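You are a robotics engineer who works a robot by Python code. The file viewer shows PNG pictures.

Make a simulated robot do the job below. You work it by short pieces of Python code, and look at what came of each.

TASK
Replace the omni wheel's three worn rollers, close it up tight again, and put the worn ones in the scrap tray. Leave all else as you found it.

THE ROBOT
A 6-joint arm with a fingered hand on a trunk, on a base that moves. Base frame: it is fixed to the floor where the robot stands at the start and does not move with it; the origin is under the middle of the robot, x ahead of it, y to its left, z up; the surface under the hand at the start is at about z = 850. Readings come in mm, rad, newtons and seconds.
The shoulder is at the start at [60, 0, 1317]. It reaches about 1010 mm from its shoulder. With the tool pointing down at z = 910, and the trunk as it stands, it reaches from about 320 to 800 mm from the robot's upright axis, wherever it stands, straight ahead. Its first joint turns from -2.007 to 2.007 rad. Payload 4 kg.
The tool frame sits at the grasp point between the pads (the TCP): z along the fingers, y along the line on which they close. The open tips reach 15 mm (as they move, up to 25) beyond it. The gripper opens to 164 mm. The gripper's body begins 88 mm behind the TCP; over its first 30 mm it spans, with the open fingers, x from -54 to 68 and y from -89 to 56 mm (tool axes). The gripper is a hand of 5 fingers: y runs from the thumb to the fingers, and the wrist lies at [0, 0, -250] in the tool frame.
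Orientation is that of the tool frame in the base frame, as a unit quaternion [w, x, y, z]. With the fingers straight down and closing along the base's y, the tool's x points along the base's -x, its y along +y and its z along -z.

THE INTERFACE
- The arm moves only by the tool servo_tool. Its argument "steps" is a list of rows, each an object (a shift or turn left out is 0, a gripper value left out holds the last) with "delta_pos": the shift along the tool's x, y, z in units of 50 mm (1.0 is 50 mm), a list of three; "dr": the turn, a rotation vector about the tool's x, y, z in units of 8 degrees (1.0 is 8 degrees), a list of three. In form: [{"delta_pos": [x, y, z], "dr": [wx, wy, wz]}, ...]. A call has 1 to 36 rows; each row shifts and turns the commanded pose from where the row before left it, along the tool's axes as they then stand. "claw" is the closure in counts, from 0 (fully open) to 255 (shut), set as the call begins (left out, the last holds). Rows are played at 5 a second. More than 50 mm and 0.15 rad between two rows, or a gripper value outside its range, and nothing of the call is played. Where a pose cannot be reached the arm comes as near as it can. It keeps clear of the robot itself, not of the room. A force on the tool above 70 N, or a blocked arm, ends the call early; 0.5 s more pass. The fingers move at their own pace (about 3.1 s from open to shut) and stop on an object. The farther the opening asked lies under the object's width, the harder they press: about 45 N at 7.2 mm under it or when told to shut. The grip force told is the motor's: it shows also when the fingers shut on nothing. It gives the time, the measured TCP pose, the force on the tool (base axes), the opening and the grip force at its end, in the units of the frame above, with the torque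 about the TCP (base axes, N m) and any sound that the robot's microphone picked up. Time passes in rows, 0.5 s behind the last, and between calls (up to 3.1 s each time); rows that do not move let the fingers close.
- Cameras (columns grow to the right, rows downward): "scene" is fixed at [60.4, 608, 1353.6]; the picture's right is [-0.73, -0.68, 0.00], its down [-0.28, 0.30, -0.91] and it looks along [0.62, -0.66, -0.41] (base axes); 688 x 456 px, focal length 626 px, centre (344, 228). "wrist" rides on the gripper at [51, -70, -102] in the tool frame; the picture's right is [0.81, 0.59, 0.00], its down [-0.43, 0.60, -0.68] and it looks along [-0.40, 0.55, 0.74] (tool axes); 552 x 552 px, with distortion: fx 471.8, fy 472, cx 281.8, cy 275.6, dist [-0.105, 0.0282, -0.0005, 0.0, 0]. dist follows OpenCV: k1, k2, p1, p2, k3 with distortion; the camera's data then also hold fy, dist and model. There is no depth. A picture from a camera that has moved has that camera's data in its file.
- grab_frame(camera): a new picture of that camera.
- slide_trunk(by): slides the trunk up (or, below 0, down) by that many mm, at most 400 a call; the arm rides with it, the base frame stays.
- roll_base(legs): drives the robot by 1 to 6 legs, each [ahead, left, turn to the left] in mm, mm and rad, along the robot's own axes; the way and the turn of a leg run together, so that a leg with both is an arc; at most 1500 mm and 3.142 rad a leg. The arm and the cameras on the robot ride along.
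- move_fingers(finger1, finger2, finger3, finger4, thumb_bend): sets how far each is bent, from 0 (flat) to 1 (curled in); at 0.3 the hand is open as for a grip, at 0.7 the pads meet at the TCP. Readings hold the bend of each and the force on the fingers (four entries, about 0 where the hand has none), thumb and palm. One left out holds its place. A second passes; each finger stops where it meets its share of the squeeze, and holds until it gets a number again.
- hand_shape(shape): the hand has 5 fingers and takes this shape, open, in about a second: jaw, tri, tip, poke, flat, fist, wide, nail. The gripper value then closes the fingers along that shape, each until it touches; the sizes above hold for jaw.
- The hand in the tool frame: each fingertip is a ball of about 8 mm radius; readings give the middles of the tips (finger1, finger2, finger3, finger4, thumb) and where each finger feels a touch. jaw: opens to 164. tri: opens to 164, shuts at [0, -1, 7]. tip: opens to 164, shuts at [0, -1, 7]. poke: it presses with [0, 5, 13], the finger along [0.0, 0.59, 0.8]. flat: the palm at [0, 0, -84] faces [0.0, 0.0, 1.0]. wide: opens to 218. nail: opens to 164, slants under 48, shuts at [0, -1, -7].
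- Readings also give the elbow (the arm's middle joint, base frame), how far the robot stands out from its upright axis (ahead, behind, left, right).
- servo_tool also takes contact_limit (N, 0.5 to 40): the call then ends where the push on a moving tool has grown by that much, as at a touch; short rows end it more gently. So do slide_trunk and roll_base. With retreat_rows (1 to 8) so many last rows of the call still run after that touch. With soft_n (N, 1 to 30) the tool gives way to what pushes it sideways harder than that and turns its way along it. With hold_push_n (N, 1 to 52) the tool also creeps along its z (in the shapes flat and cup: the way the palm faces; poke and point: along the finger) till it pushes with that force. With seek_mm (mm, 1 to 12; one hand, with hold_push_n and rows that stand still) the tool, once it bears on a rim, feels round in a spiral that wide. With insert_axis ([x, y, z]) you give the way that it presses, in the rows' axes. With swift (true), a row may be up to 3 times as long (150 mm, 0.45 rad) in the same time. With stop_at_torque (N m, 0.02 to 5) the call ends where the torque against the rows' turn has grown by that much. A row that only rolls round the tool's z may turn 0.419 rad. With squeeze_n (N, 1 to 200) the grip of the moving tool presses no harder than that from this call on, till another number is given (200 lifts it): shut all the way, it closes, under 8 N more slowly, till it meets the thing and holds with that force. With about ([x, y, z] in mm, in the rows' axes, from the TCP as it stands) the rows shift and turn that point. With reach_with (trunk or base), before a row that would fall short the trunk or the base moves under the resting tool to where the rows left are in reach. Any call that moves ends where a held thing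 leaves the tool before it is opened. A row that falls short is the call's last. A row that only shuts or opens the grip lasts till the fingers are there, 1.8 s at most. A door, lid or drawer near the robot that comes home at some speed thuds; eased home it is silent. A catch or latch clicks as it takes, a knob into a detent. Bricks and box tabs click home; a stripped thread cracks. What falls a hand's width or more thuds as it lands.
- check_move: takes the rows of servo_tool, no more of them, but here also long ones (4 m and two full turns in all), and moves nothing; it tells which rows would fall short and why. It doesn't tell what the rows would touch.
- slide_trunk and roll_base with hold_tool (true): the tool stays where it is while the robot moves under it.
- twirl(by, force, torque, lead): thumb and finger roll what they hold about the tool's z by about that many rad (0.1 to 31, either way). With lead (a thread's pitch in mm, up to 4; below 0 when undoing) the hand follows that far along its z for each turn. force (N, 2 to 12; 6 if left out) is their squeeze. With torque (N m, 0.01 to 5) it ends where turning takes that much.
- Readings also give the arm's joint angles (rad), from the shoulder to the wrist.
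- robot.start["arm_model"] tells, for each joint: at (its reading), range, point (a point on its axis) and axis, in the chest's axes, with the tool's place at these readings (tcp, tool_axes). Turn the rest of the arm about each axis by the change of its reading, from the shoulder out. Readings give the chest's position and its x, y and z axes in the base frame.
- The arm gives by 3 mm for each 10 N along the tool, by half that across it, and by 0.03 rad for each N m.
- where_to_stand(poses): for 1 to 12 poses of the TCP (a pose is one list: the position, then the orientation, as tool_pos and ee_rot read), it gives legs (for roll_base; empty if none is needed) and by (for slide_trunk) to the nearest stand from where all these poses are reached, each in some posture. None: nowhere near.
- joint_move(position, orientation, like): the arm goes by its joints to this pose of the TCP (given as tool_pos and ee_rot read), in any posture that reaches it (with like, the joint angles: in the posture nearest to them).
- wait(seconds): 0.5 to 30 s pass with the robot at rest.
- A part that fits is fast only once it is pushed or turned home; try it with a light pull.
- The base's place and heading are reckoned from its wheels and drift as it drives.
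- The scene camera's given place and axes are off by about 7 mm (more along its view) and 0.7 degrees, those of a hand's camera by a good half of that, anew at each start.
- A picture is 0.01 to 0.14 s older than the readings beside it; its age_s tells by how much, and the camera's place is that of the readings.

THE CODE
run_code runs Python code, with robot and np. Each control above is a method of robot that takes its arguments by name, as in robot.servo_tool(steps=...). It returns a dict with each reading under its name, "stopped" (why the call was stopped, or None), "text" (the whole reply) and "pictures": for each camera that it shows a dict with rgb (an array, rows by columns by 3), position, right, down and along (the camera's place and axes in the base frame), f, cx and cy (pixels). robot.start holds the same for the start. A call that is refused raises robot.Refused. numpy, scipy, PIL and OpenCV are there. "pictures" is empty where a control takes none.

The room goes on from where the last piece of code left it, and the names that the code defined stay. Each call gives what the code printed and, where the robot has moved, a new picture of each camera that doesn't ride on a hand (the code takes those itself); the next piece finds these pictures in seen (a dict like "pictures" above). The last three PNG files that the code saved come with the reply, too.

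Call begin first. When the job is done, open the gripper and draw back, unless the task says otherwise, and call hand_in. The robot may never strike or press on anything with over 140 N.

Request:
begin()

```text
The code runs in /workdir/runs/start0.
time: 0.0
tool_pos: [574.6, -263.9, 1139.0]
ee_rot: [-0.001, 0.0, 1.0, 0.0]
contact_force: [0.7, -0.3, 0.1]
moment: [0.0, 0.02, 0.0]
gripper_width: 164.0
grip_force: 0.1
shape: jaw
bend: [0.3, 0.3, 0.3, 0.3, 0.3]
finger forces: [0.1, 0.0, 0.0, 0.0, 0.0, 0.1]
fingertips: [[84.6, -28.8, 7.6], [52.7, 71.7, 7.0], [-53.2, 72.8, 7.7], [-84.5, -28.5, 7.2], [0.2, -90.2, 6.5]]
joint angles: [0.475, 0.574, 0.0, 1.611, 0.0, 0.956, -2.046]
elbow: [258.9, -104.2, 1591.5]
trunk travel left (down, up): [-845.0, 145.0]
robot x, y, heading: [1.8, 1.5, 0.001]
stands out: [672.0, 308.0, 308.0, 363.0]
chest position: [1.7, -0.1, 1316.2]
chest axes: [[1.0, 0.0, -0.0016], [0.0, 1.0, 0.0001], [0.0016, -0.0001, 1.0]]
at 0 s; pictures: scene
```

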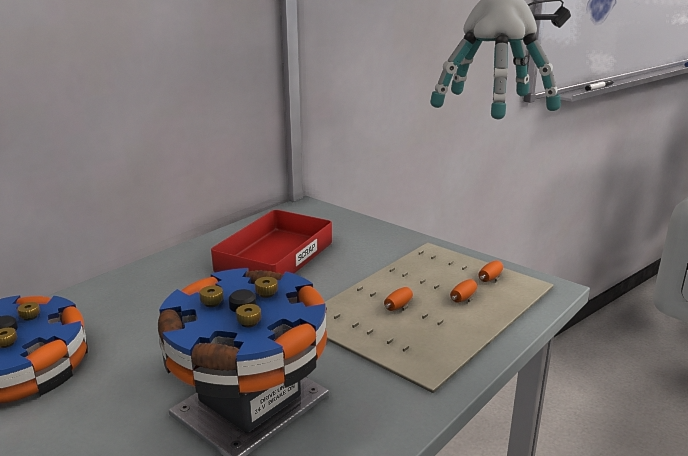

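```python
import numpy as np, cv2, json
from PIL import Image
print({k:v for k,v in robot.start.items() if k not in ('pictures',)})
s=robot.grab_frame(camera='scene')
print(s.keys())
p=s['pictures']['scene']; print({k:v for k,v in p.items() if k!='rgb'})
Image.fromarray(p['rgb']).resize((1376,912),Image.LANCZOS).save('scene.png')
w=robot.grab_frame(camera='wrist'); pw=w['pictures']['wrist']; print({k:v for k,v in pw.items() if k!='rgb'})
Image.fromarray(pw['rgb']).resize((1104,1104),Image.LANCZOS).save('wrist.png')
Image.fromarray(p['rgb'][240:456,130:360]).resize((1150,1080),Image.LANCZOS).save('crop.png')
```

```text
{'stopped': None, 'text': 'time: 0.0\ntool_pos: [574.6, -263.9, 1139.0]\nee_rot: [-0.001, 0.0, 1.0, 0.0]\ncontact_force: [0.7, -0.3, 0.1]\nmoment: [0.0, 0.02, 0.0]\ngripper_width: 164.0\ngrip_force: 0.1\nshape: jaw\nbend: [0.3, 0.3, 0.3, 0.3, 0.3]\nfinger forces: [0.1, 0.0, 0.0, 0.0, 0.0, 0.1]\nfingertips: [[84.6, -28.8, 7.6], [52.7, 71.7, 7.0], [-53.2, 72.8, 7.7], [-84.5, -28.5, 7.2], [0.2, -90.2, 6.5]]\njoint angles: [0.475, 0.574, 0.0, 1.611, 0.0, 0.956, -2.046]\nelbow: [258.9, -104.2, 1591.5]\ntrunk travel left (down, up): [-845.0, 145.0]\nrobot x, y, heading: [1.8, 1.5, 0.001]\nstands out: [672.0, 308.0, 308.0, 363.0]\nchest position: [1.7, -0.1, 1316.2]\nchest axes: [[1.0, 0.0, -0.0016], [0.0, 1.0, 0.0001], [0.0016, -0.0001, 1.0]]', 'time': 0.0, 'tool_pos': [574.6, -263.9, 1139.0], 'ee_rot': [-0.001, 0.0, 1.0, 0.0], 'contact_force': [0.7, -0.3, 0.1], 'moment': [0.0, 0.02, 0.0], 'gripper_width': 164.0, 'grip_force': 0.1, 'shape': 'jaw', 'bend': [0.3, 0.3, 0.3, 0.3, 0.3], 'finger forces': [0.1, 0.0, 0.0, 0.0, 0.0, 0.1], 'fingertips': [[84.6, -28.8, 7.6], [52.7, 71.7, 7.0], [-53.2, 72.8, 7.7], [-84.5, -28.5, 7.2], [0.2, -90.2, 6.5]], 'joint angles': [0.475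, 0.574, 0.0, 1.611, 0.0, 0.956, -2.046], 'elbow': [258.9, -104.2, 1591.5], 'trunk travel left (down, up)': [-845.0, 145.0], 'robot x, y, heading': [1.8, 1.5, 0.001], 'stands out': [672.0, 308.0, 308.0, 363.0], 'chest position': [1.7, -0.1, 1316.2], 'chest axes': [[1.0, 0.0, -0.0016], [0.0, 1.0, 0.0001], [0.0016, -0.0001, 1.0]], 'arm_model': {'at': [0.47508, 0.57404, 0.0, 1.61042, 0.00017, 0.95661, -2.04622], 'range': [[-1.95477, 1.95477], [-0.31416, 2.70526], [0.0, 0.0], [0.03491, 2.56563], [-2.86234, 2.86234], [-1.41372, 1.41372], [-3.00197, 3.00197]], 'point': [[58.1, 0.2, -99.6], [57.9, 0.2, 0.4], [108.9, -26.1, 89.4], [257.0, -102.4, 275.8], [371.0, -161.0, 233.3], [571.1, -263.9, 75.4], [571.2, -263.9, 5.4]], 'axis': [[0.0016, -0.0001, -1.0], [0.4575, 0.8892, 0.0006], [0.0, 0.0, 0.0], [0.4575, 0.8892, 0.0006], [0.7279, -0.3741, -0.5747], [0.4576, 0.8892, 0.0008], [0.0021, -0.0002, -1.0]], 'slides': [False, False, False, False, False, False, False], 'tcp': [571.6, -263.9, -174.7], 'tool_axes': [[-1.0, 0.0, -0.0021], [0.0, 1.0, -0.0002], [0.0021, -0.0002, -1.0]]}}
dict_keys(['stopped', 'text', 'taken', 'pictures'])
{'position': array([  60.4,  608. , 1353.6]), 'right': array([-0.729 , -0.6846,  0.    ]), 'down': array([-0.2813,  0.2996, -0.9117]), 'along': array([ 0.6241, -0.6646, -0.411 ]), 'f': 626.4, 'cx': 344.0, 'cy': 228.0, 'age_s': 0.047}
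{'position': array([ 522.9, -333.8, 1241.4]), 'right': array([-0.8088,  0.588 ,  0.0009]), 'down': array([0.4329, 0.5944, 0.6777]), 'along': array([ 0.3981,  0.5485, -0.7352]), 'f': 471.8, 'cx': 281.8, 'cy': 275.6, 'fy': 472.0, 'dist': array([-0.105 ,  0.0282, -0.0005,  0.    ,  0.    ]), 'model': 'radial', 'age_s': 0.034}
at 0 s; pictures: scene.png, wrist.png, crop.png
```

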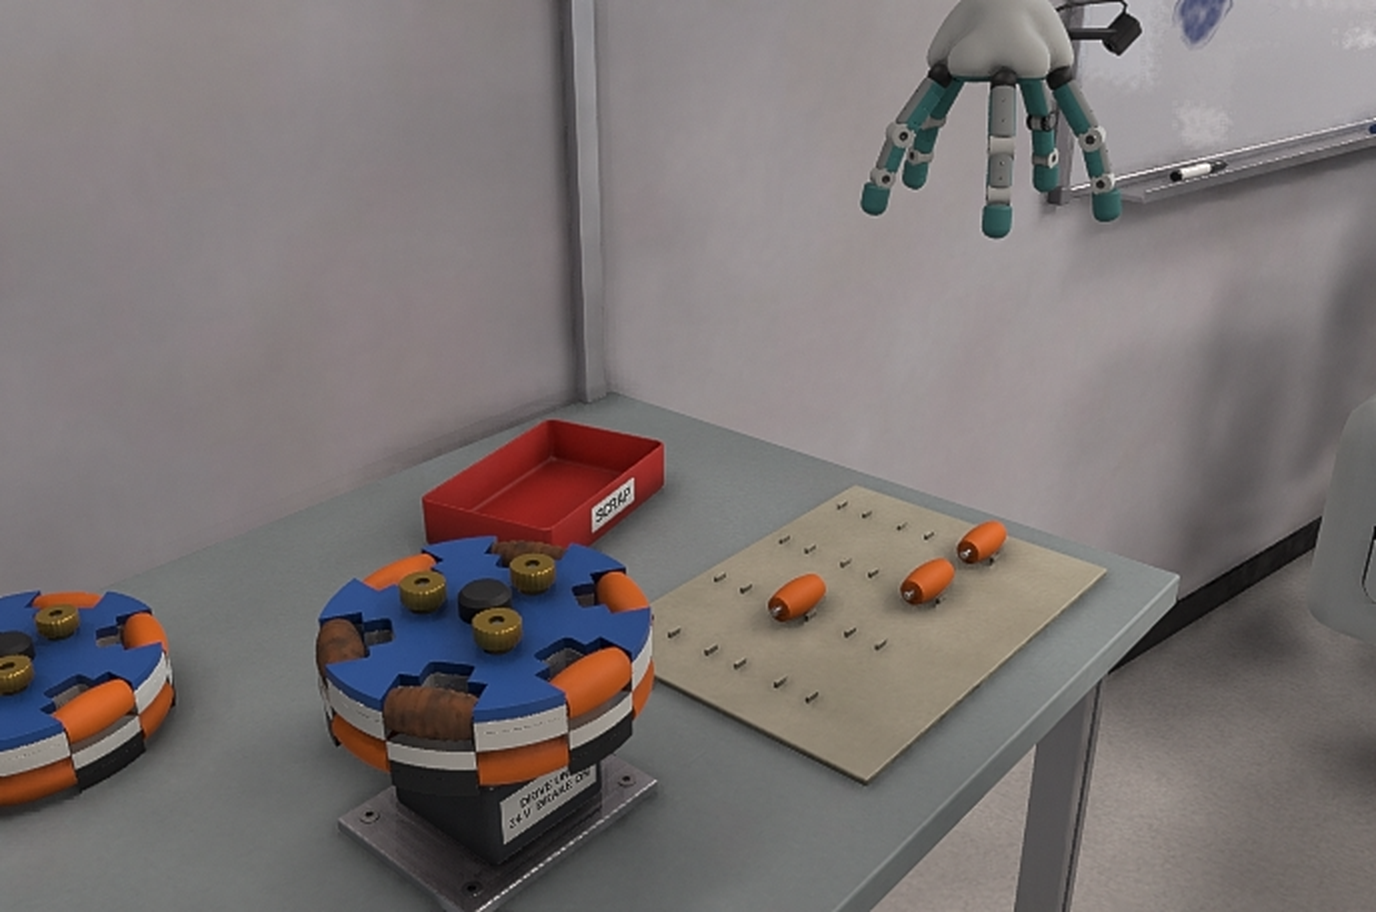

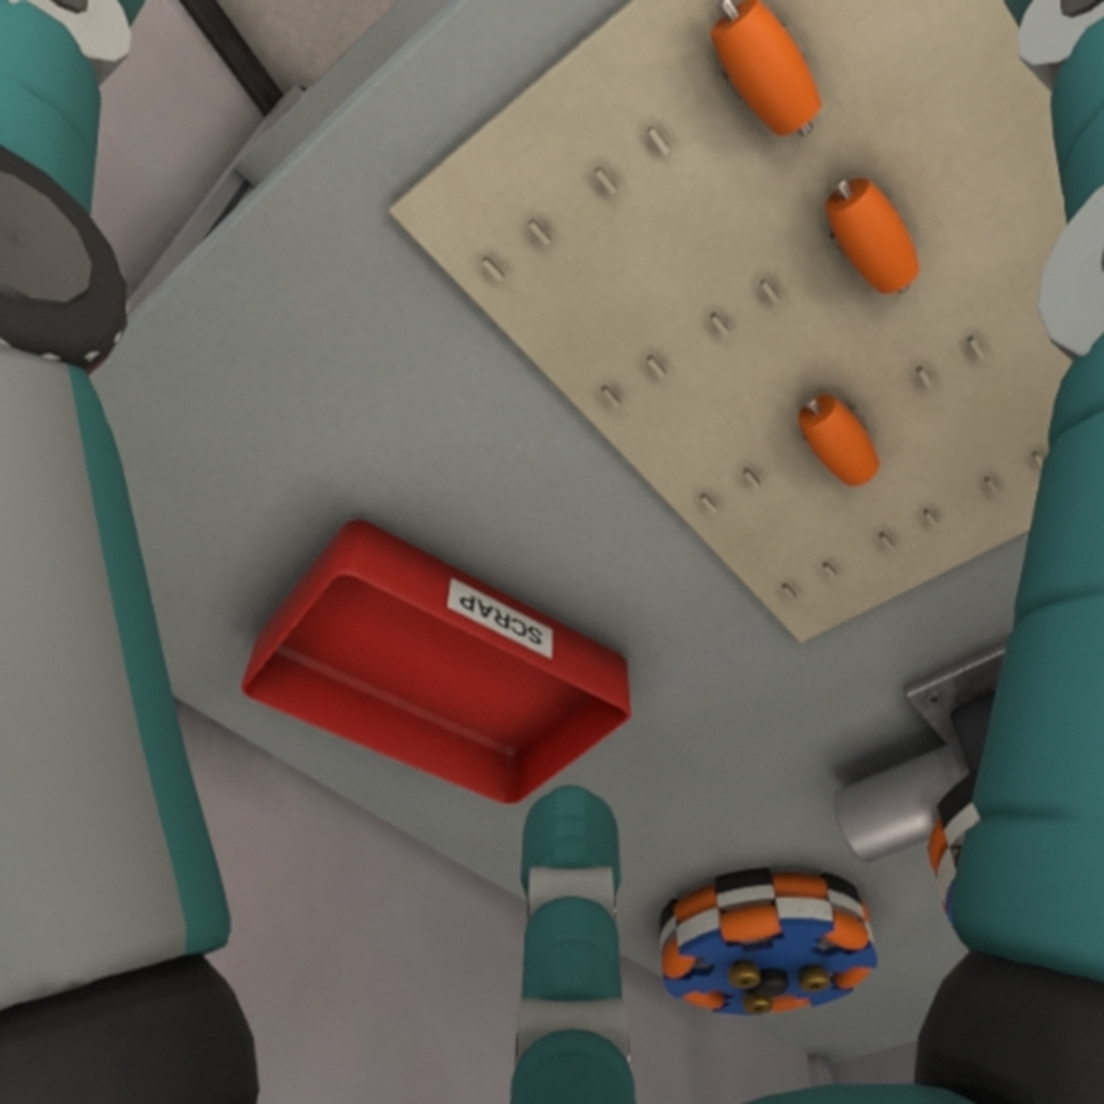

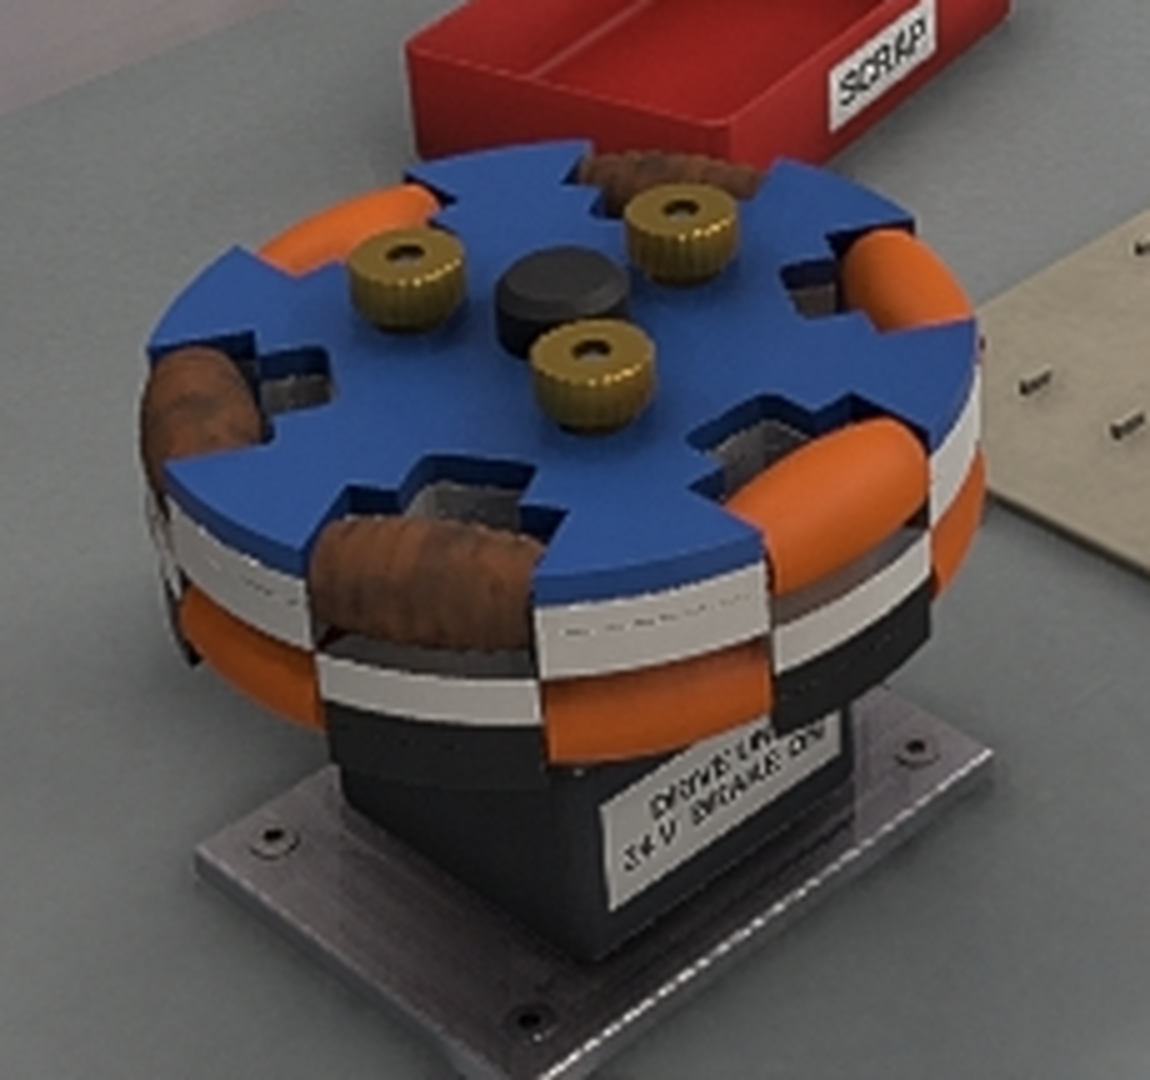

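```python
import time
from scipy.spatial.transform import Rotation as Rot
def q2R(q): return Rot.from_quat([q[1],q[2],q[3],q[0]]).as_matrix()
def R2q(R):
    x,y,z,w=Rot.from_matrix(R).as_quat(); return [float(w),float(x),float(y),float(z)]
def ray(p,u,v):
    if 'dist' in p:
        K=np.array([[p['f'],0,p['cx']],[0,p['fy'],p['cy']],[0,0,1]])
        xy=cv2.undistortPointsIter(np.array([[[u,v]]],float),K,np.array(p['dist']),None,None,(3,50,1e-9))[0,0]
    else: xy=((u-p['cx'])/p['f'],(v-p['cy'])/p['f'])
    d=p['along']+xy[0]*p['right']+xy[1]*p['down']; return d/np.linalg.norm(d)
def onz(p,u,v,z):
    d=ray(p,u,v); return p['position']+d*(z-p['position'][2])/d[2]
def proj(p,X):
    X=np.atleast_2d(np.array(X,float))-p['position']
    x=X@p['right']/(X@p['along']); y=X@p['down']/(X@p['along'])
    if 'dist' in p:
        k1,k2,p1,p2,k3=p['dist']; r2=x*x+y*y; g=1+k1*r2+k2*r2*r2+k3*r2**3
        x,y=x*g+2*p1*x*y+p2*(r2+2*x*x), y*g+p1*(r2+2*y*y)+2*p2*x*y
        return np.c_[p['f']*x+p['cx'],p['fy']*y+p['cy']]
    return np.c_[p['f']*x+p['cx'],p['f']*y+p['cy']]
def tri(obs):
    A=np.zeros((3,3));b=np.zeros(3)
    for p,u,v in obs:
        d=ray(p,u,v);M=np.eye(3)-np.outer(d,d);A+=M;b+=M@p['position']
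    X=np.linalg.solve(A,b)
    return X,[np.round(proj(p,X)[0]-[u,v],1).tolist() for p,u,v in obs]
np.set_printoptions(precision=2,suppress=True)
S0=p; W0=pw
for n,(a,b) in dict(boardcorner=((856/2,487/2),(390/2,209/2)),roller1=((982/2,541/2),(766/2,67/2)),roller2=((928/2,581/2),(872/2,236/2)),roller3=((797/2,597/2),(838/2,439/2)),tray=((663/2,442/2),(345/2,575/2))).items():
    print(n,tri([(S0,*a),(W0,*b)]))
for z in (940,960,980,1000): print(z,onz(S0,242,308,z))
for uv in [(433,391),(553,285),(428,243),(590,290),(169,412),(328,391),(236,457)]: print(uv,onz(S0,*uv,852))
```

```text
boardcorner (array([ 666.15, -252.09,  857.54]), [[-4.1, -2.4], [4.6, -9.5]])
roller1 (array([ 512.34, -213.74,  869.97]), [[-4.8, -1.3], [6.1, -10.0]])
roller2 (array([ 508.41, -129.3 ,  869.92]), [[-4.8, -1.7], [5.5, -8.1]])
roller3 (array([566.34, -42.77, 870.36]), [[-3.8, -2.2], [3.6, -5.9]])
tray (array([ 796.93, -136.43,  901.46]), [[-2.5, -2.9], [3.0, -6.3]])
940 [614.71 204.26 940.  ]
960 [587.91 223.79 960.  ]
980 [561.11 243.31 980.  ]
1000 [ 534.3   262.83 1000.  ]
(433, 391) [406.53  78.8  852.  ]
(553, 285) [ 421.16 -271.14  852.  ]
(428, 243) [ 662.56 -260.27  852.  ]
(590, 290) [ 370.59 -296.45  852.  ]
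(169, 412) [611.01 323.26 852.  ]
(328, 391) [501.09 167.6  852.  ]
(236, 457) [496.39 313.47 852.  ]
at 0 s; pictures: none, as the robot has not moved
```

```python
R0=np.diag([-1.,1.,-1.])
def Rz(a): return Rot.from_rotvec([0,0,a]).as_matrix()
def Rdown(deg): return Rz(np.radians(deg))@R0
ST={'r':robot.start}
def upd(r):
    if 'tool_pos' in r: ST['r']=r
    return r
def cur():
    r=ST['r']; return np.array(r['tool_pos'],float),q2R(r['ee_rot'])
def yaw_of(R): return np.degrees(np.arctan2(-R[0,1],R[1,1]))
def brief(r,tag=''):
    print(tag,'t',r.get('time'),'pos',r.get('tool_pos'),'yaw %.1f'%yaw_of(q2R(r['ee_rot'])),'F',r.get('contact_force'),'M',r.get('moment'),'w',r.get('gripper_width'),'g',r.get('grip_force'),'stop',r.get('stopped'))
    extra=[l for l in r['text'].split('\n') if l.split(':')[0] not in ('time','tool_pos','ee_rot','contact_force','moment','gripper_width','grip_force','shape','bend','finger forces','fingertips','joint angles','elbow','trunk travel left (down, up)','robot x, y, heading','stands out','chest position','chest axes')]
    if extra: print('   ',extra)
def mkrows(P0,Ra,P1,Rb,step=30,rstep=0.12,nmin=1):
    rv=Rot.from_matrix(Ra.T@Rb).as_rotvec(); d=np.array(P1,float)-P0
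    n=max(nmin,int(np.ceil(np.linalg.norm(d)/step)),int(np.ceil(np.linalg.norm(rv)/rstep)))
    rows=[]
    for i in range(n):
        Ri=Ra@Rot.from_rotvec(rv*i/n).as_matrix()
        rows.append({'delta_pos':(Ri.T@d/n/50).tolist(),'dr':(rv/n/np.radians(8)).tolist()})
    return rows
def servo(rows,**kw): return upd(robot.servo_tool(steps=rows,**kw))
Z={'delta_pos':[0,0,0],'dr':[0,0,0]}
def goto(P,R=None,step=30,rstep=0.12,tail=0,quiet=False,**kw):
    P0,Ra=cur()
    if R is None: R=Ra
    rows=mkrows(P0,Ra,P,R,step,rstep)+[Z]*tail
    while rows:
        r=servo(rows[:36],**kw); rows=rows[36:]
        if r['stopped']: break
    if not quiet or r['stopped']: brief(r,'goto')
    return r
def check(P,R):
    P0,Ra=cur(); return robot.check_move(steps=mkrows(P0,Ra,P,R,100,0.4))['text']
PICS={}
def snap(name,cam='wrist',scale=2,save=True):
    p=robot.grab_frame(camera=cam)['pictures'][cam]; p['tool']=cur(); PICS[name]=p
    if save:
        h,w=p['rgb'].shape[:2]; Image.fromarray(p['rgb']).resize((w*scale,h*scale),Image.LANCZOS).save(name+'.png')
    return p
def crop(p,u0,v0,u1,v1,name,scale=5):
    u0,v0,u1,v1=[int(round(a)) for a in (u0,v0,u1,v1)]
    im=Image.fromarray(p['rgb']).crop((u0,v0,u1,v1)).resize(((u1-u0)*scale,(v1-v0)*scale),Image.LANCZOS); im.save(name+'.png'); return im
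print(check([470,100,1139],Rdown(0)))
r=goto([470,100,1139],Rdown(0))
print(r['text']); print(r['pictures'].keys())
snap('w1');
```

```text
every row is in reach
fingertips at the last pose, as now bent (base frame): [[385.0, 72.0, 1133.0], [417.0, 172.0, 1133.0], [523.0, 172.0, 1133.0], [555.0, 72.0, 1133.0], [470.0, 10.0, 1133.0]]
goto t 3.8 pos [470.0, 102.6, 1140.8] yaw -0.0 F [0.2, 0.4, 0.7] M [0.02, 0.01, -0.02] w 164.0 g 0.0 stop None
    ["joints allow a turn about the tool's z of: [4.363, -1.571]"]
time: 3.8
tool_pos: [470.0, 102.6, 1140.8]
ee_rot: [-0.001, 0.0, 1.0, 0.0]
contact_force: [0.2, 0.4, 0.7]
moment: [0.02, 0.01, -0.02]
gripper_width: 164.0
grip_force: 0.0
shape: jaw
bend: [0.3, 0.3, 0.3, 0.3, 0.3]
finger forces: [0.0, 0.0, 0.0, 0.0, 0.0, 0.0]
fingertips: [[84.6, -28.8, 7.6], [52.7, 71.7, 7.0], [-53.2, 72.8, 7.7], [-84.5, -28.5, 7.2], [0.2, -90.2, 6.5]]
joint angles: [-0.241, 0.209, 0.0, 2.161, 0.0, 0.771, -1.33]
elbow: [168.8, 27.8, 1655.2]
joints allow a turn about the tool's z of: [4.363, -1.571]
trunk travel left (down, up): [-845.0, 145.0]
robot x, y, heading: [1.8, 1.5, 0.001]
stands out: [567.0, 308.0, 308.0, 308.0]
chest position: [0.7, 2.1, 1317.3]
chest axes: [[1.0, 0.0, -0.001], [0.0, 1.0, -0.0012], [0.001, 0.0012, 1.0]]
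dict_keys([])
at 4 s; pictures: scene, w1.png
```

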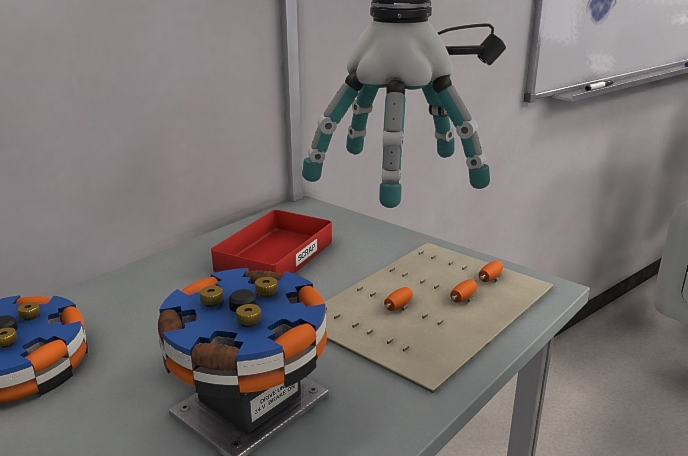

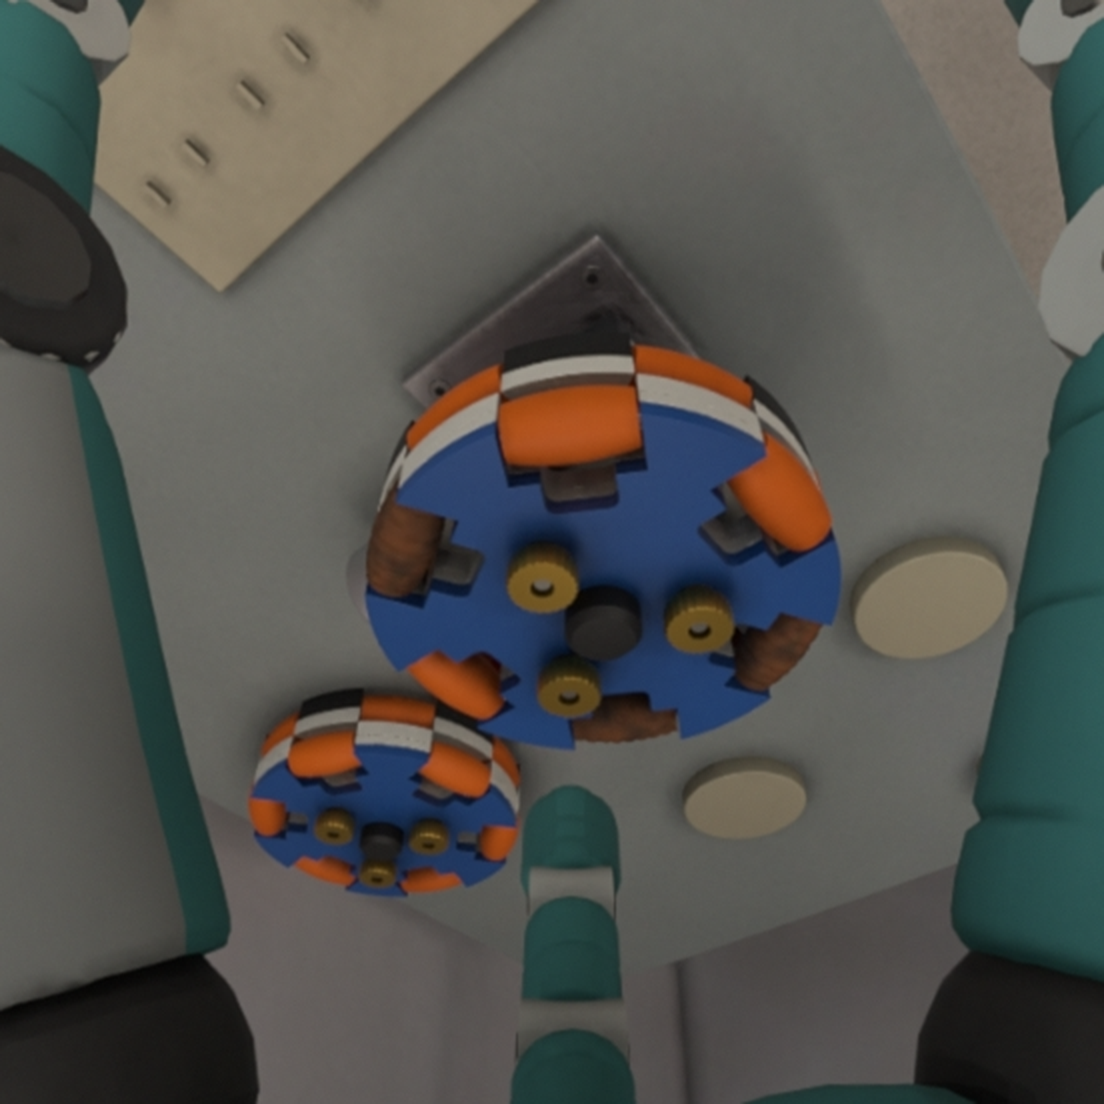

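```python
Pt,Rt=PICS['w1']['tool']; p=PICS['w1']
ct=Rt.T@(p['position']-Pt); Ct=Rt.T@np.c_[p['right'],p['down'],p['along']]
print(ct,Ct)
def campose(C,yawdeg,frac=1.0):
    # tool pose with the camera at C, tilted by frac toward looking straight down
    R=Rdown(yawdeg); a=R@Ct[:,2]; ax=np.cross(a,[0,0,-1.]); ang=np.arcsin(np.linalg.norm(ax)); ax/=np.linalg.norm(ax)
    R=Rot.from_rotvec(ax*ang*frac).as_matrix()@R
    return np.array(C,float)-R@ct,R
for yaw in (0,-54,-90,-144,-180,-234):
    P,R=campose([560,240,1250],yaw); print(yaw,P,R[:,2],check(P,R).split('fingertips')[0])
```

```text
[  50.8  -69.7 -100.8] [[ 0.81 -0.43 -0.4 ]
 [ 0.59  0.6   0.55]
 [ 0.   -0.68  0.74]]
0 [ 557.3   236.05 1117.42] [-0.4  -0.55 -0.74] would fall short: row 2 (row 2: joint 5 at its end (1 is at the shoulder); short by 49.0 mm and 0.227 rad; no clear posture reaches the last pose from here; it does with the base 100.0 mm ahead and 0.0 to the left and the trunk moved by 150.0; it does with the tool turned by [0.471, -0.07, -0.209] rad about the base axes; with reach_with the robot looks for a place from which the rows are in reach)

-54 [ 555.22  239.87 1117.42] [-0.68 -0.   -0.74] would fall short: row 2, 3 (row 2: joint 5 at its end (1 is at the shoulder); short by 5.0 mm and 0.035 rad; no clear posture reaches the last pose from here; it does with the base 100.0 mm ahead and 0.0 to the left and the trunk moved by 150.0; it does with the tool turned by [0.227, -0.419, -0.209] rad about the base axes; with reach_with the robot looks for a place from which the rows are in reach)

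-90 [ 556.05  242.7  1117.42] [-0.55  0.4  -0.74] would fall short: row 4, 5 (row 4: joint 5 at its end (1 is at the shoulder); short by 5.0 mm and 0.052 rad; the last pose is in reach with the trunk moved by 100.0 mm; with reach_with the robot looks for a place from which the rows are in reach)

-144 [ 559.87  244.78 1117.42] [-0.    0.68 -0.74] every row is in reach

-180 [ 562.7   243.95 1117.42] [ 0.4   0.55 -0.74] every row is in reach

-234 [ 564.78  240.13 1117.42] [ 0.68  0.   -0.74] every row is in reach
at 4 s; pictures: scene
```

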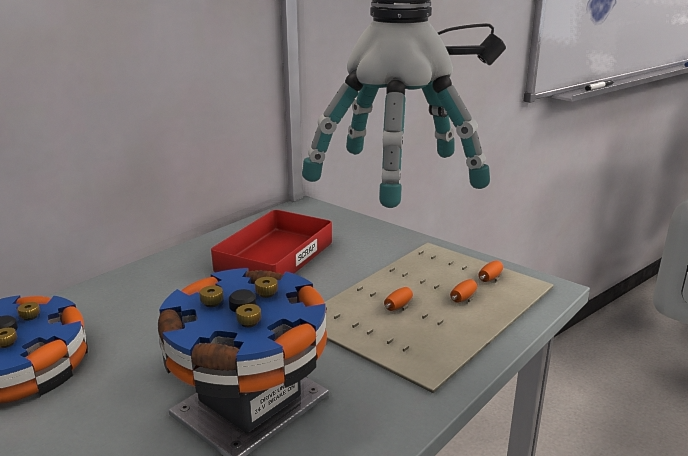

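```python
r=goto([470,330,1150],Rdown(-90)); snap('w2')
r=goto([560,240,1170],Rdown(-160))
P,R=campose([565,240,1280],-180); print(check(P,R))
r=goto(P,R); snap('w3')
```

```text
goto t 7.1 pos [469.1, 326.2, 1148.9] yaw -89.8 F [0.0, -0.2, -1.0] M [-0.02, -0.02, 0.0] w 164.0 g 0.0 stop None
    ["joints allow a turn about the tool's z of: [2.269, -3.665]"]
goto t 9.7 pos [562.2, 240.0, 1170.3] yaw -160.2 F [0.0, -0.9, -0.1] M [0.04, 0.0, -0.01] w 164.0 g 0.0 stop None
    ["joints allow a turn about the tool's z of: [1.222, -4.538]"]
every row is in reach
fingertips at the last pose, as now bent (base frame): [[643.0, 261.0, 1193.0], [626.0, 181.0, 1125.0], [530.0, 195.0, 1082.0], [488.0, 282.0, 1125.0], [558.0, 323.0, 1193.0]]
goto t 11.6 pos [564.3, 245.1, 1149.2] yaw -171.4 F [0.0, -0.4, 0.2] M [-0.01, -0.01, -0.03] w 164.0 g 0.1 stop None
    ["joints allow a turn about the tool's z of: [2.618, -3.316]"]
at 12 s; pictures: scene, w2.png, w3.png
```

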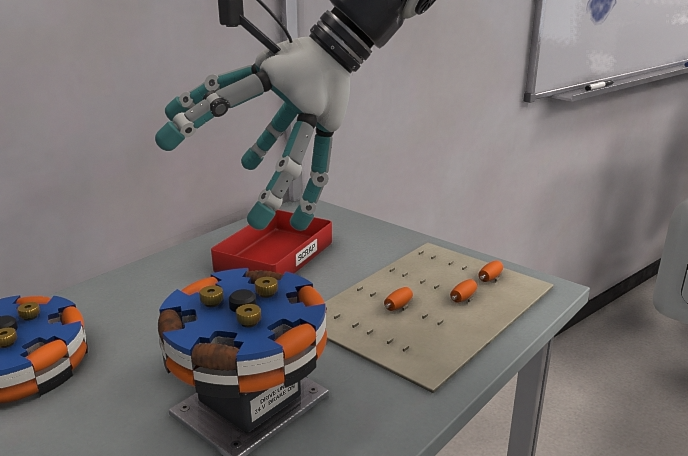

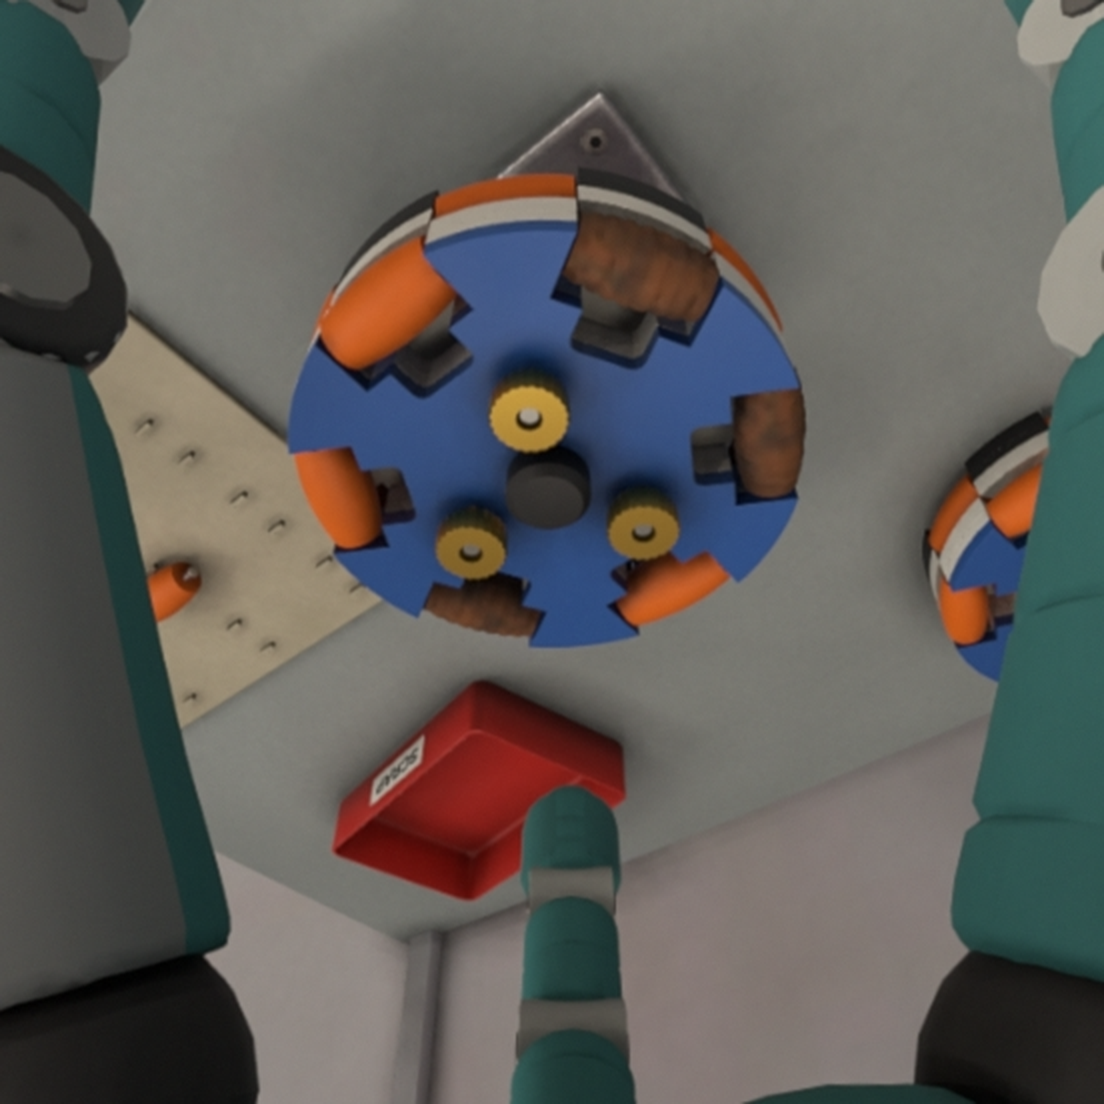

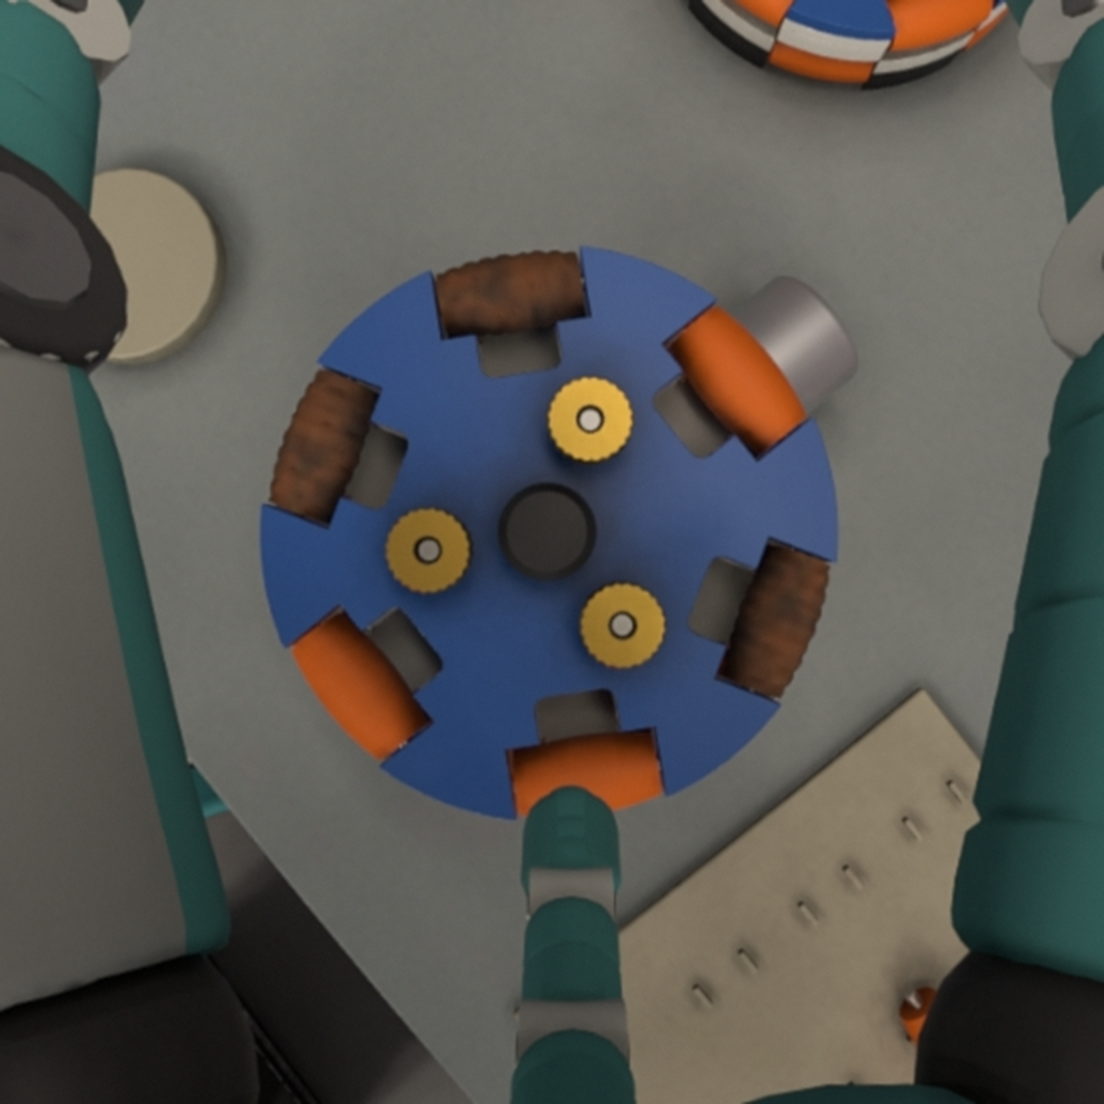

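```python
P,R=campose([580,470,1300],-180); print(check(P,R).split('fingertips')[0])
r=goto(P,R); snap('w4')
P,R=campose([570,240,1280],-234); print(check(P,R).split('fingertips')[0])
r=goto(P,R); snap('w5')
P,R=campose([540,-90,1260],-234); print(check(P,R).split('fingertips')[0])
r=goto(P,R); snap('w6')
```

```text
every row is in reach

goto t 13.9 pos [586.9, 471.8, 1165.4] yaw -171.3 F [0.3, 0.1, -0.2] M [0.0, -0.01, 0.01] w 164.0 g 0.1 stop None
    ["joints allow a turn about the tool's z of: [1.745, -4.189]"]
every row is in reach

goto t 16.4 pos [571.6, 240.7, 1149.1] yaw 134.6 F [1.0, 0.9, -0.4] M [-0.02, 0.02, -0.02] w 164.0 g 0.1 stop None
    ["joints allow a turn about the tool's z of: [1.571, -4.363]"]
every row is in reach

goto t 19.4 pos [546.1, -88.5, 1125.2] yaw 134.8 F [-0.2, 0.0, -0.1] M [-0.03, 0.0, 0.0] w 164.0 g 0.0 stop None
    ["joints allow a turn about the tool's z of: [0.0, -5.934]"]
at 19 s; pictures: scene, w4.png, w5.png, w6.png
```

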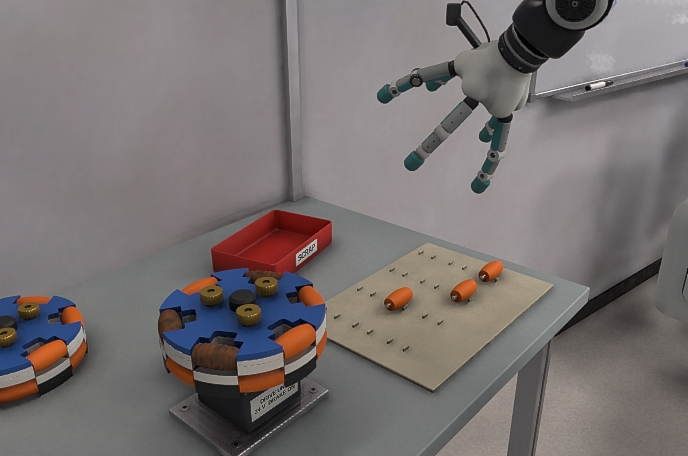

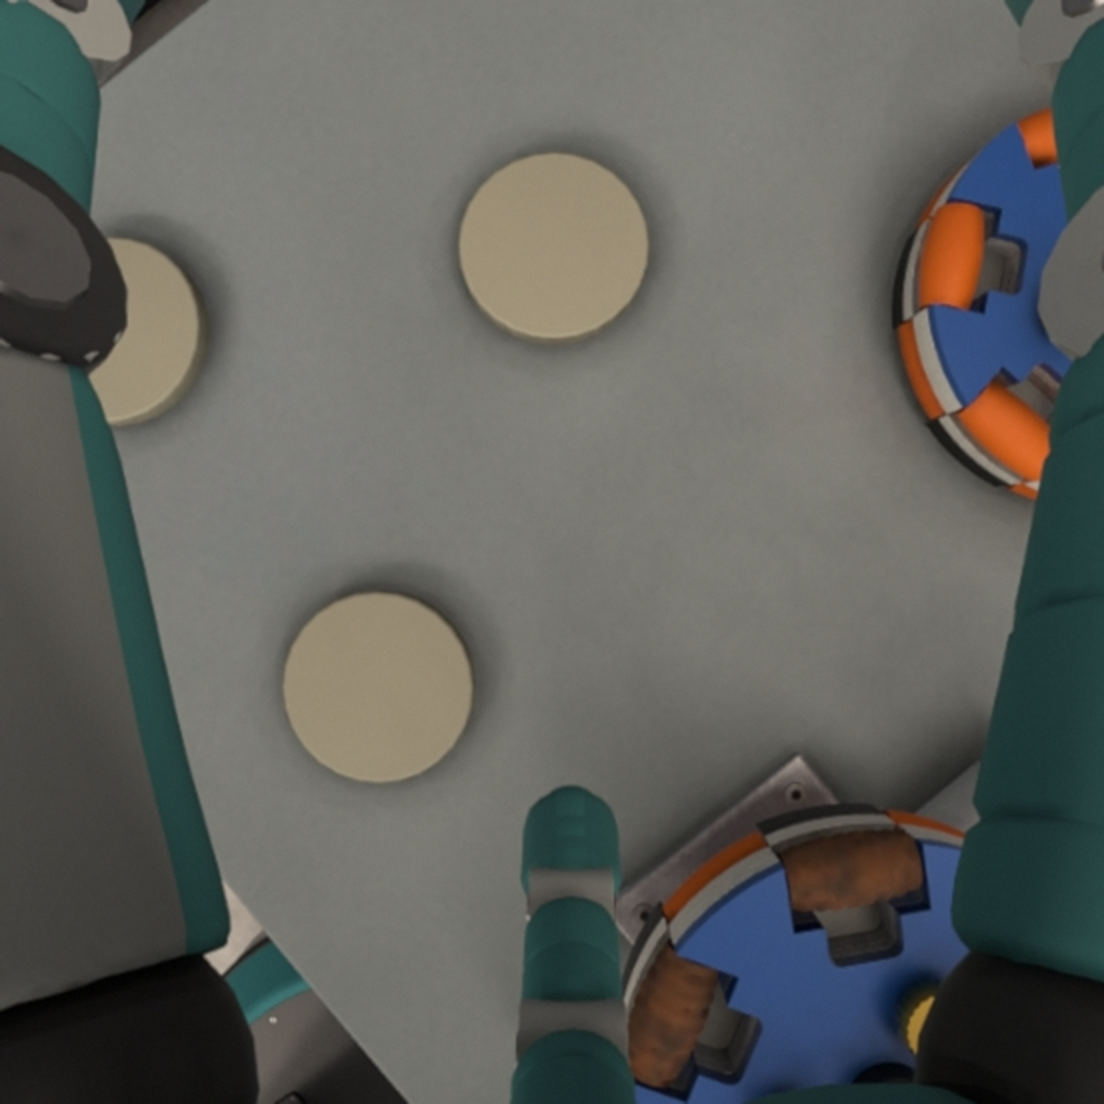

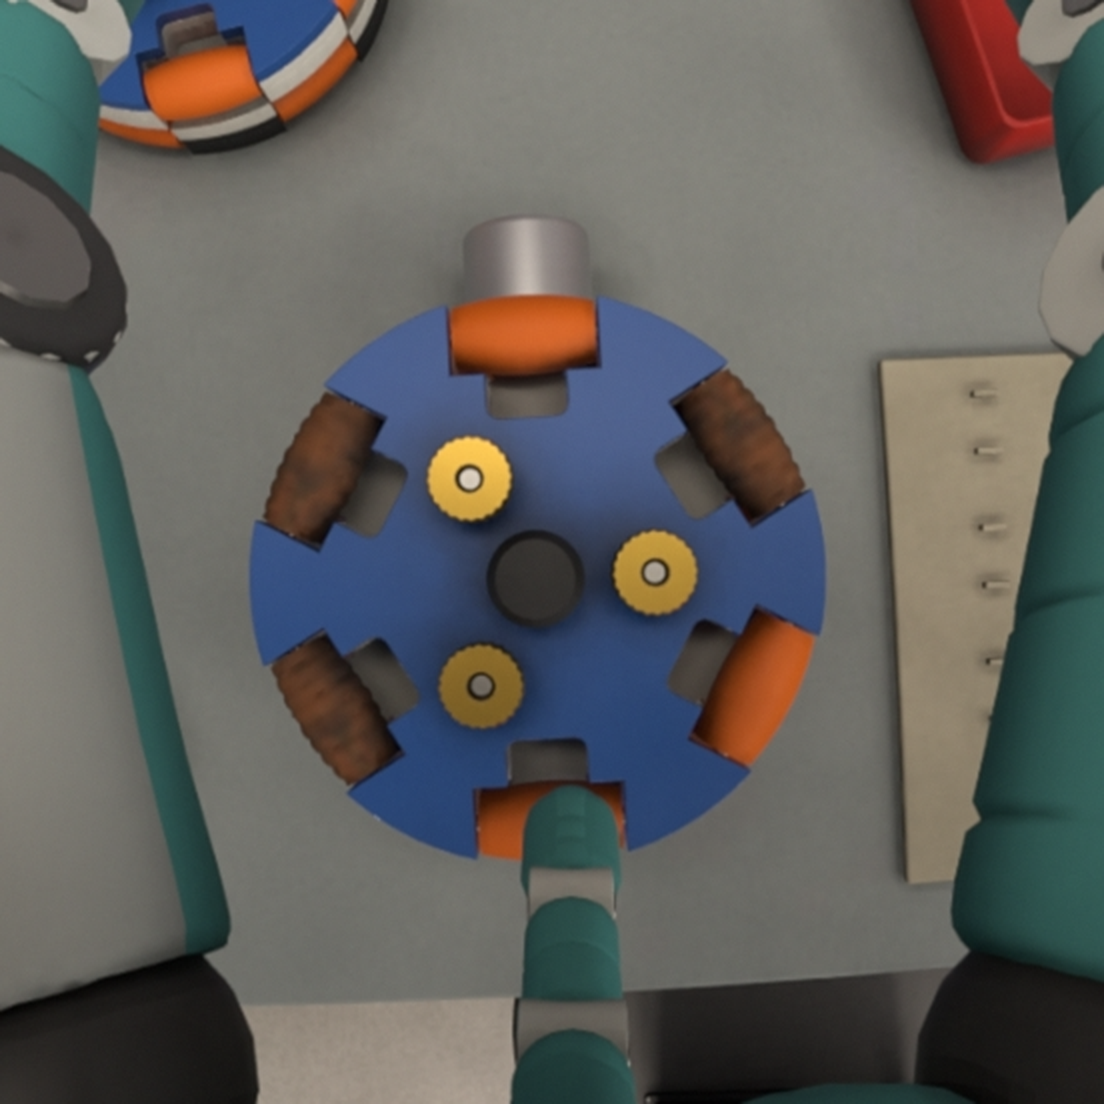

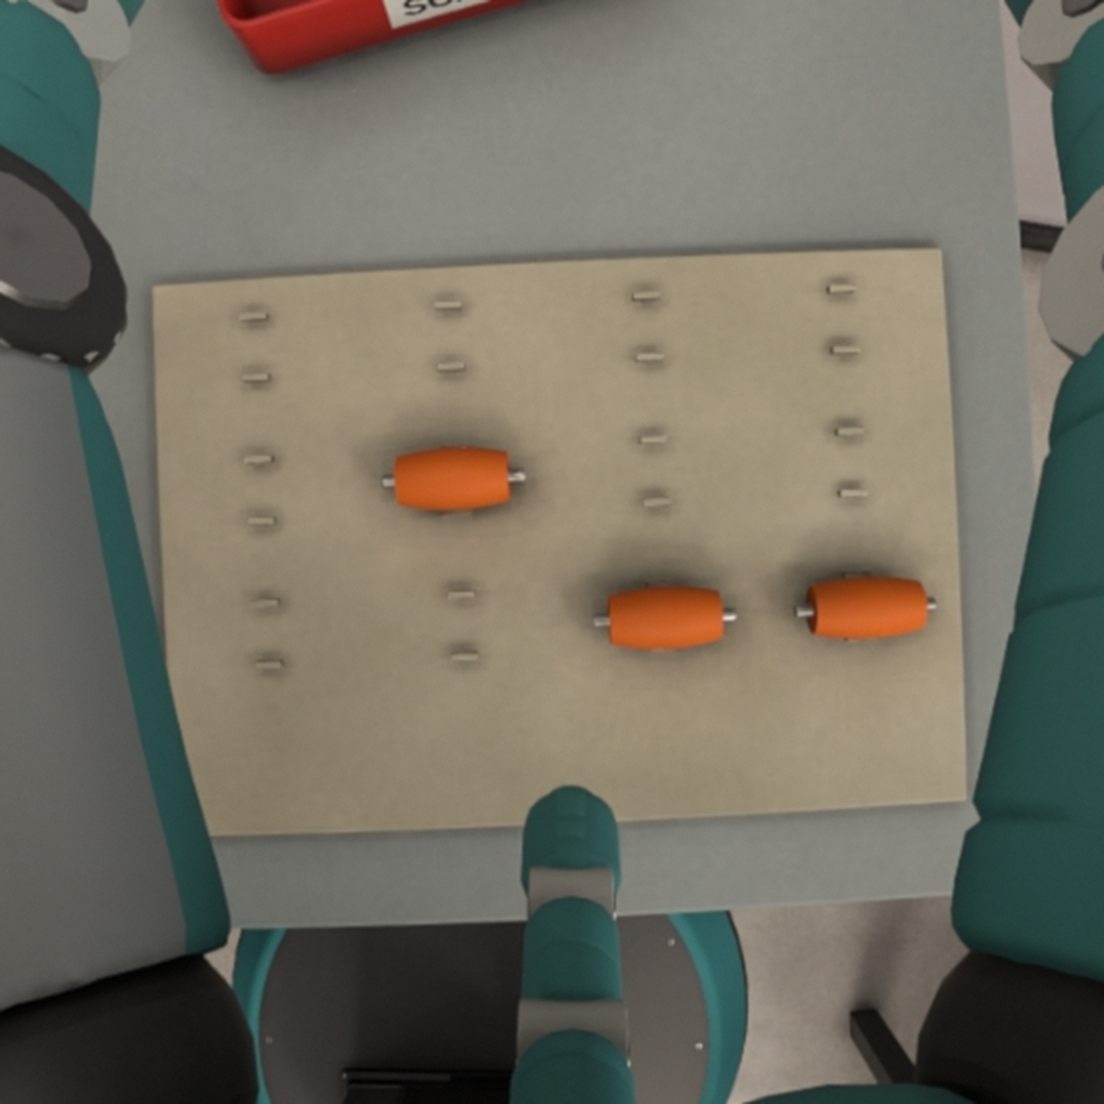

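```python
r=goto([640,-30,1130],Rdown(-180),rstep=0.1); snap('w7')
r=goto([620,330,1140],Rdown(-180)); snap('w8')
r=goto([640,230,1110],Rdown(-234)); snap('w9')
```

```text
goto t 19.9 pos [552.6, -86.3, 1124.7] yaw 137.0 F [-0.1, 0.2, 0.0] M [-0.02, 0.02, 0.01] w 164.0 g 0.0 stop None
    ['out of reach, approached as far as the arm can: row 1 (row 1: joint 6 at its end (1 is at the shoulder); short by 4.0 mm and 0.035 rad)', "joints allow a turn about the tool's z of: [0.0, -5.934]"]
goto t 20.5 pos [555.5, -48.0, 1123.5] yaw 140.5 F [0.8, 1.3, 0.6] M [-0.03, -0.02, -0.04] w 164.0 g 0.0 stop None
    ['out of reach, approached as far as the arm can: row 2 (row 2: joint 6 at its end (1 is at the shoulder); short by 19.0 mm and 0.052 rad)', "joints allow a turn about the tool's z of: [0.0, -6.109]"]
goto t 21.3 pos [564.1, -19.3, 1123.2] yaw 138.7 F [0.0, 0.7, 0.1] M [-0.02, -0.01, 0.0] w 164.0 g 0.2 stop None
    ['out of reach, approached as far as the arm can: row 2 (row 2: joint 6 at its end (1 is at the shoulder); short by 28.0 mm and 0.07 rad)', "joints allow a turn about the tool's z of: [0.175, -6.283]"]
at 21 s; pictures: scene, w7.png, w8.png, w9.png
```

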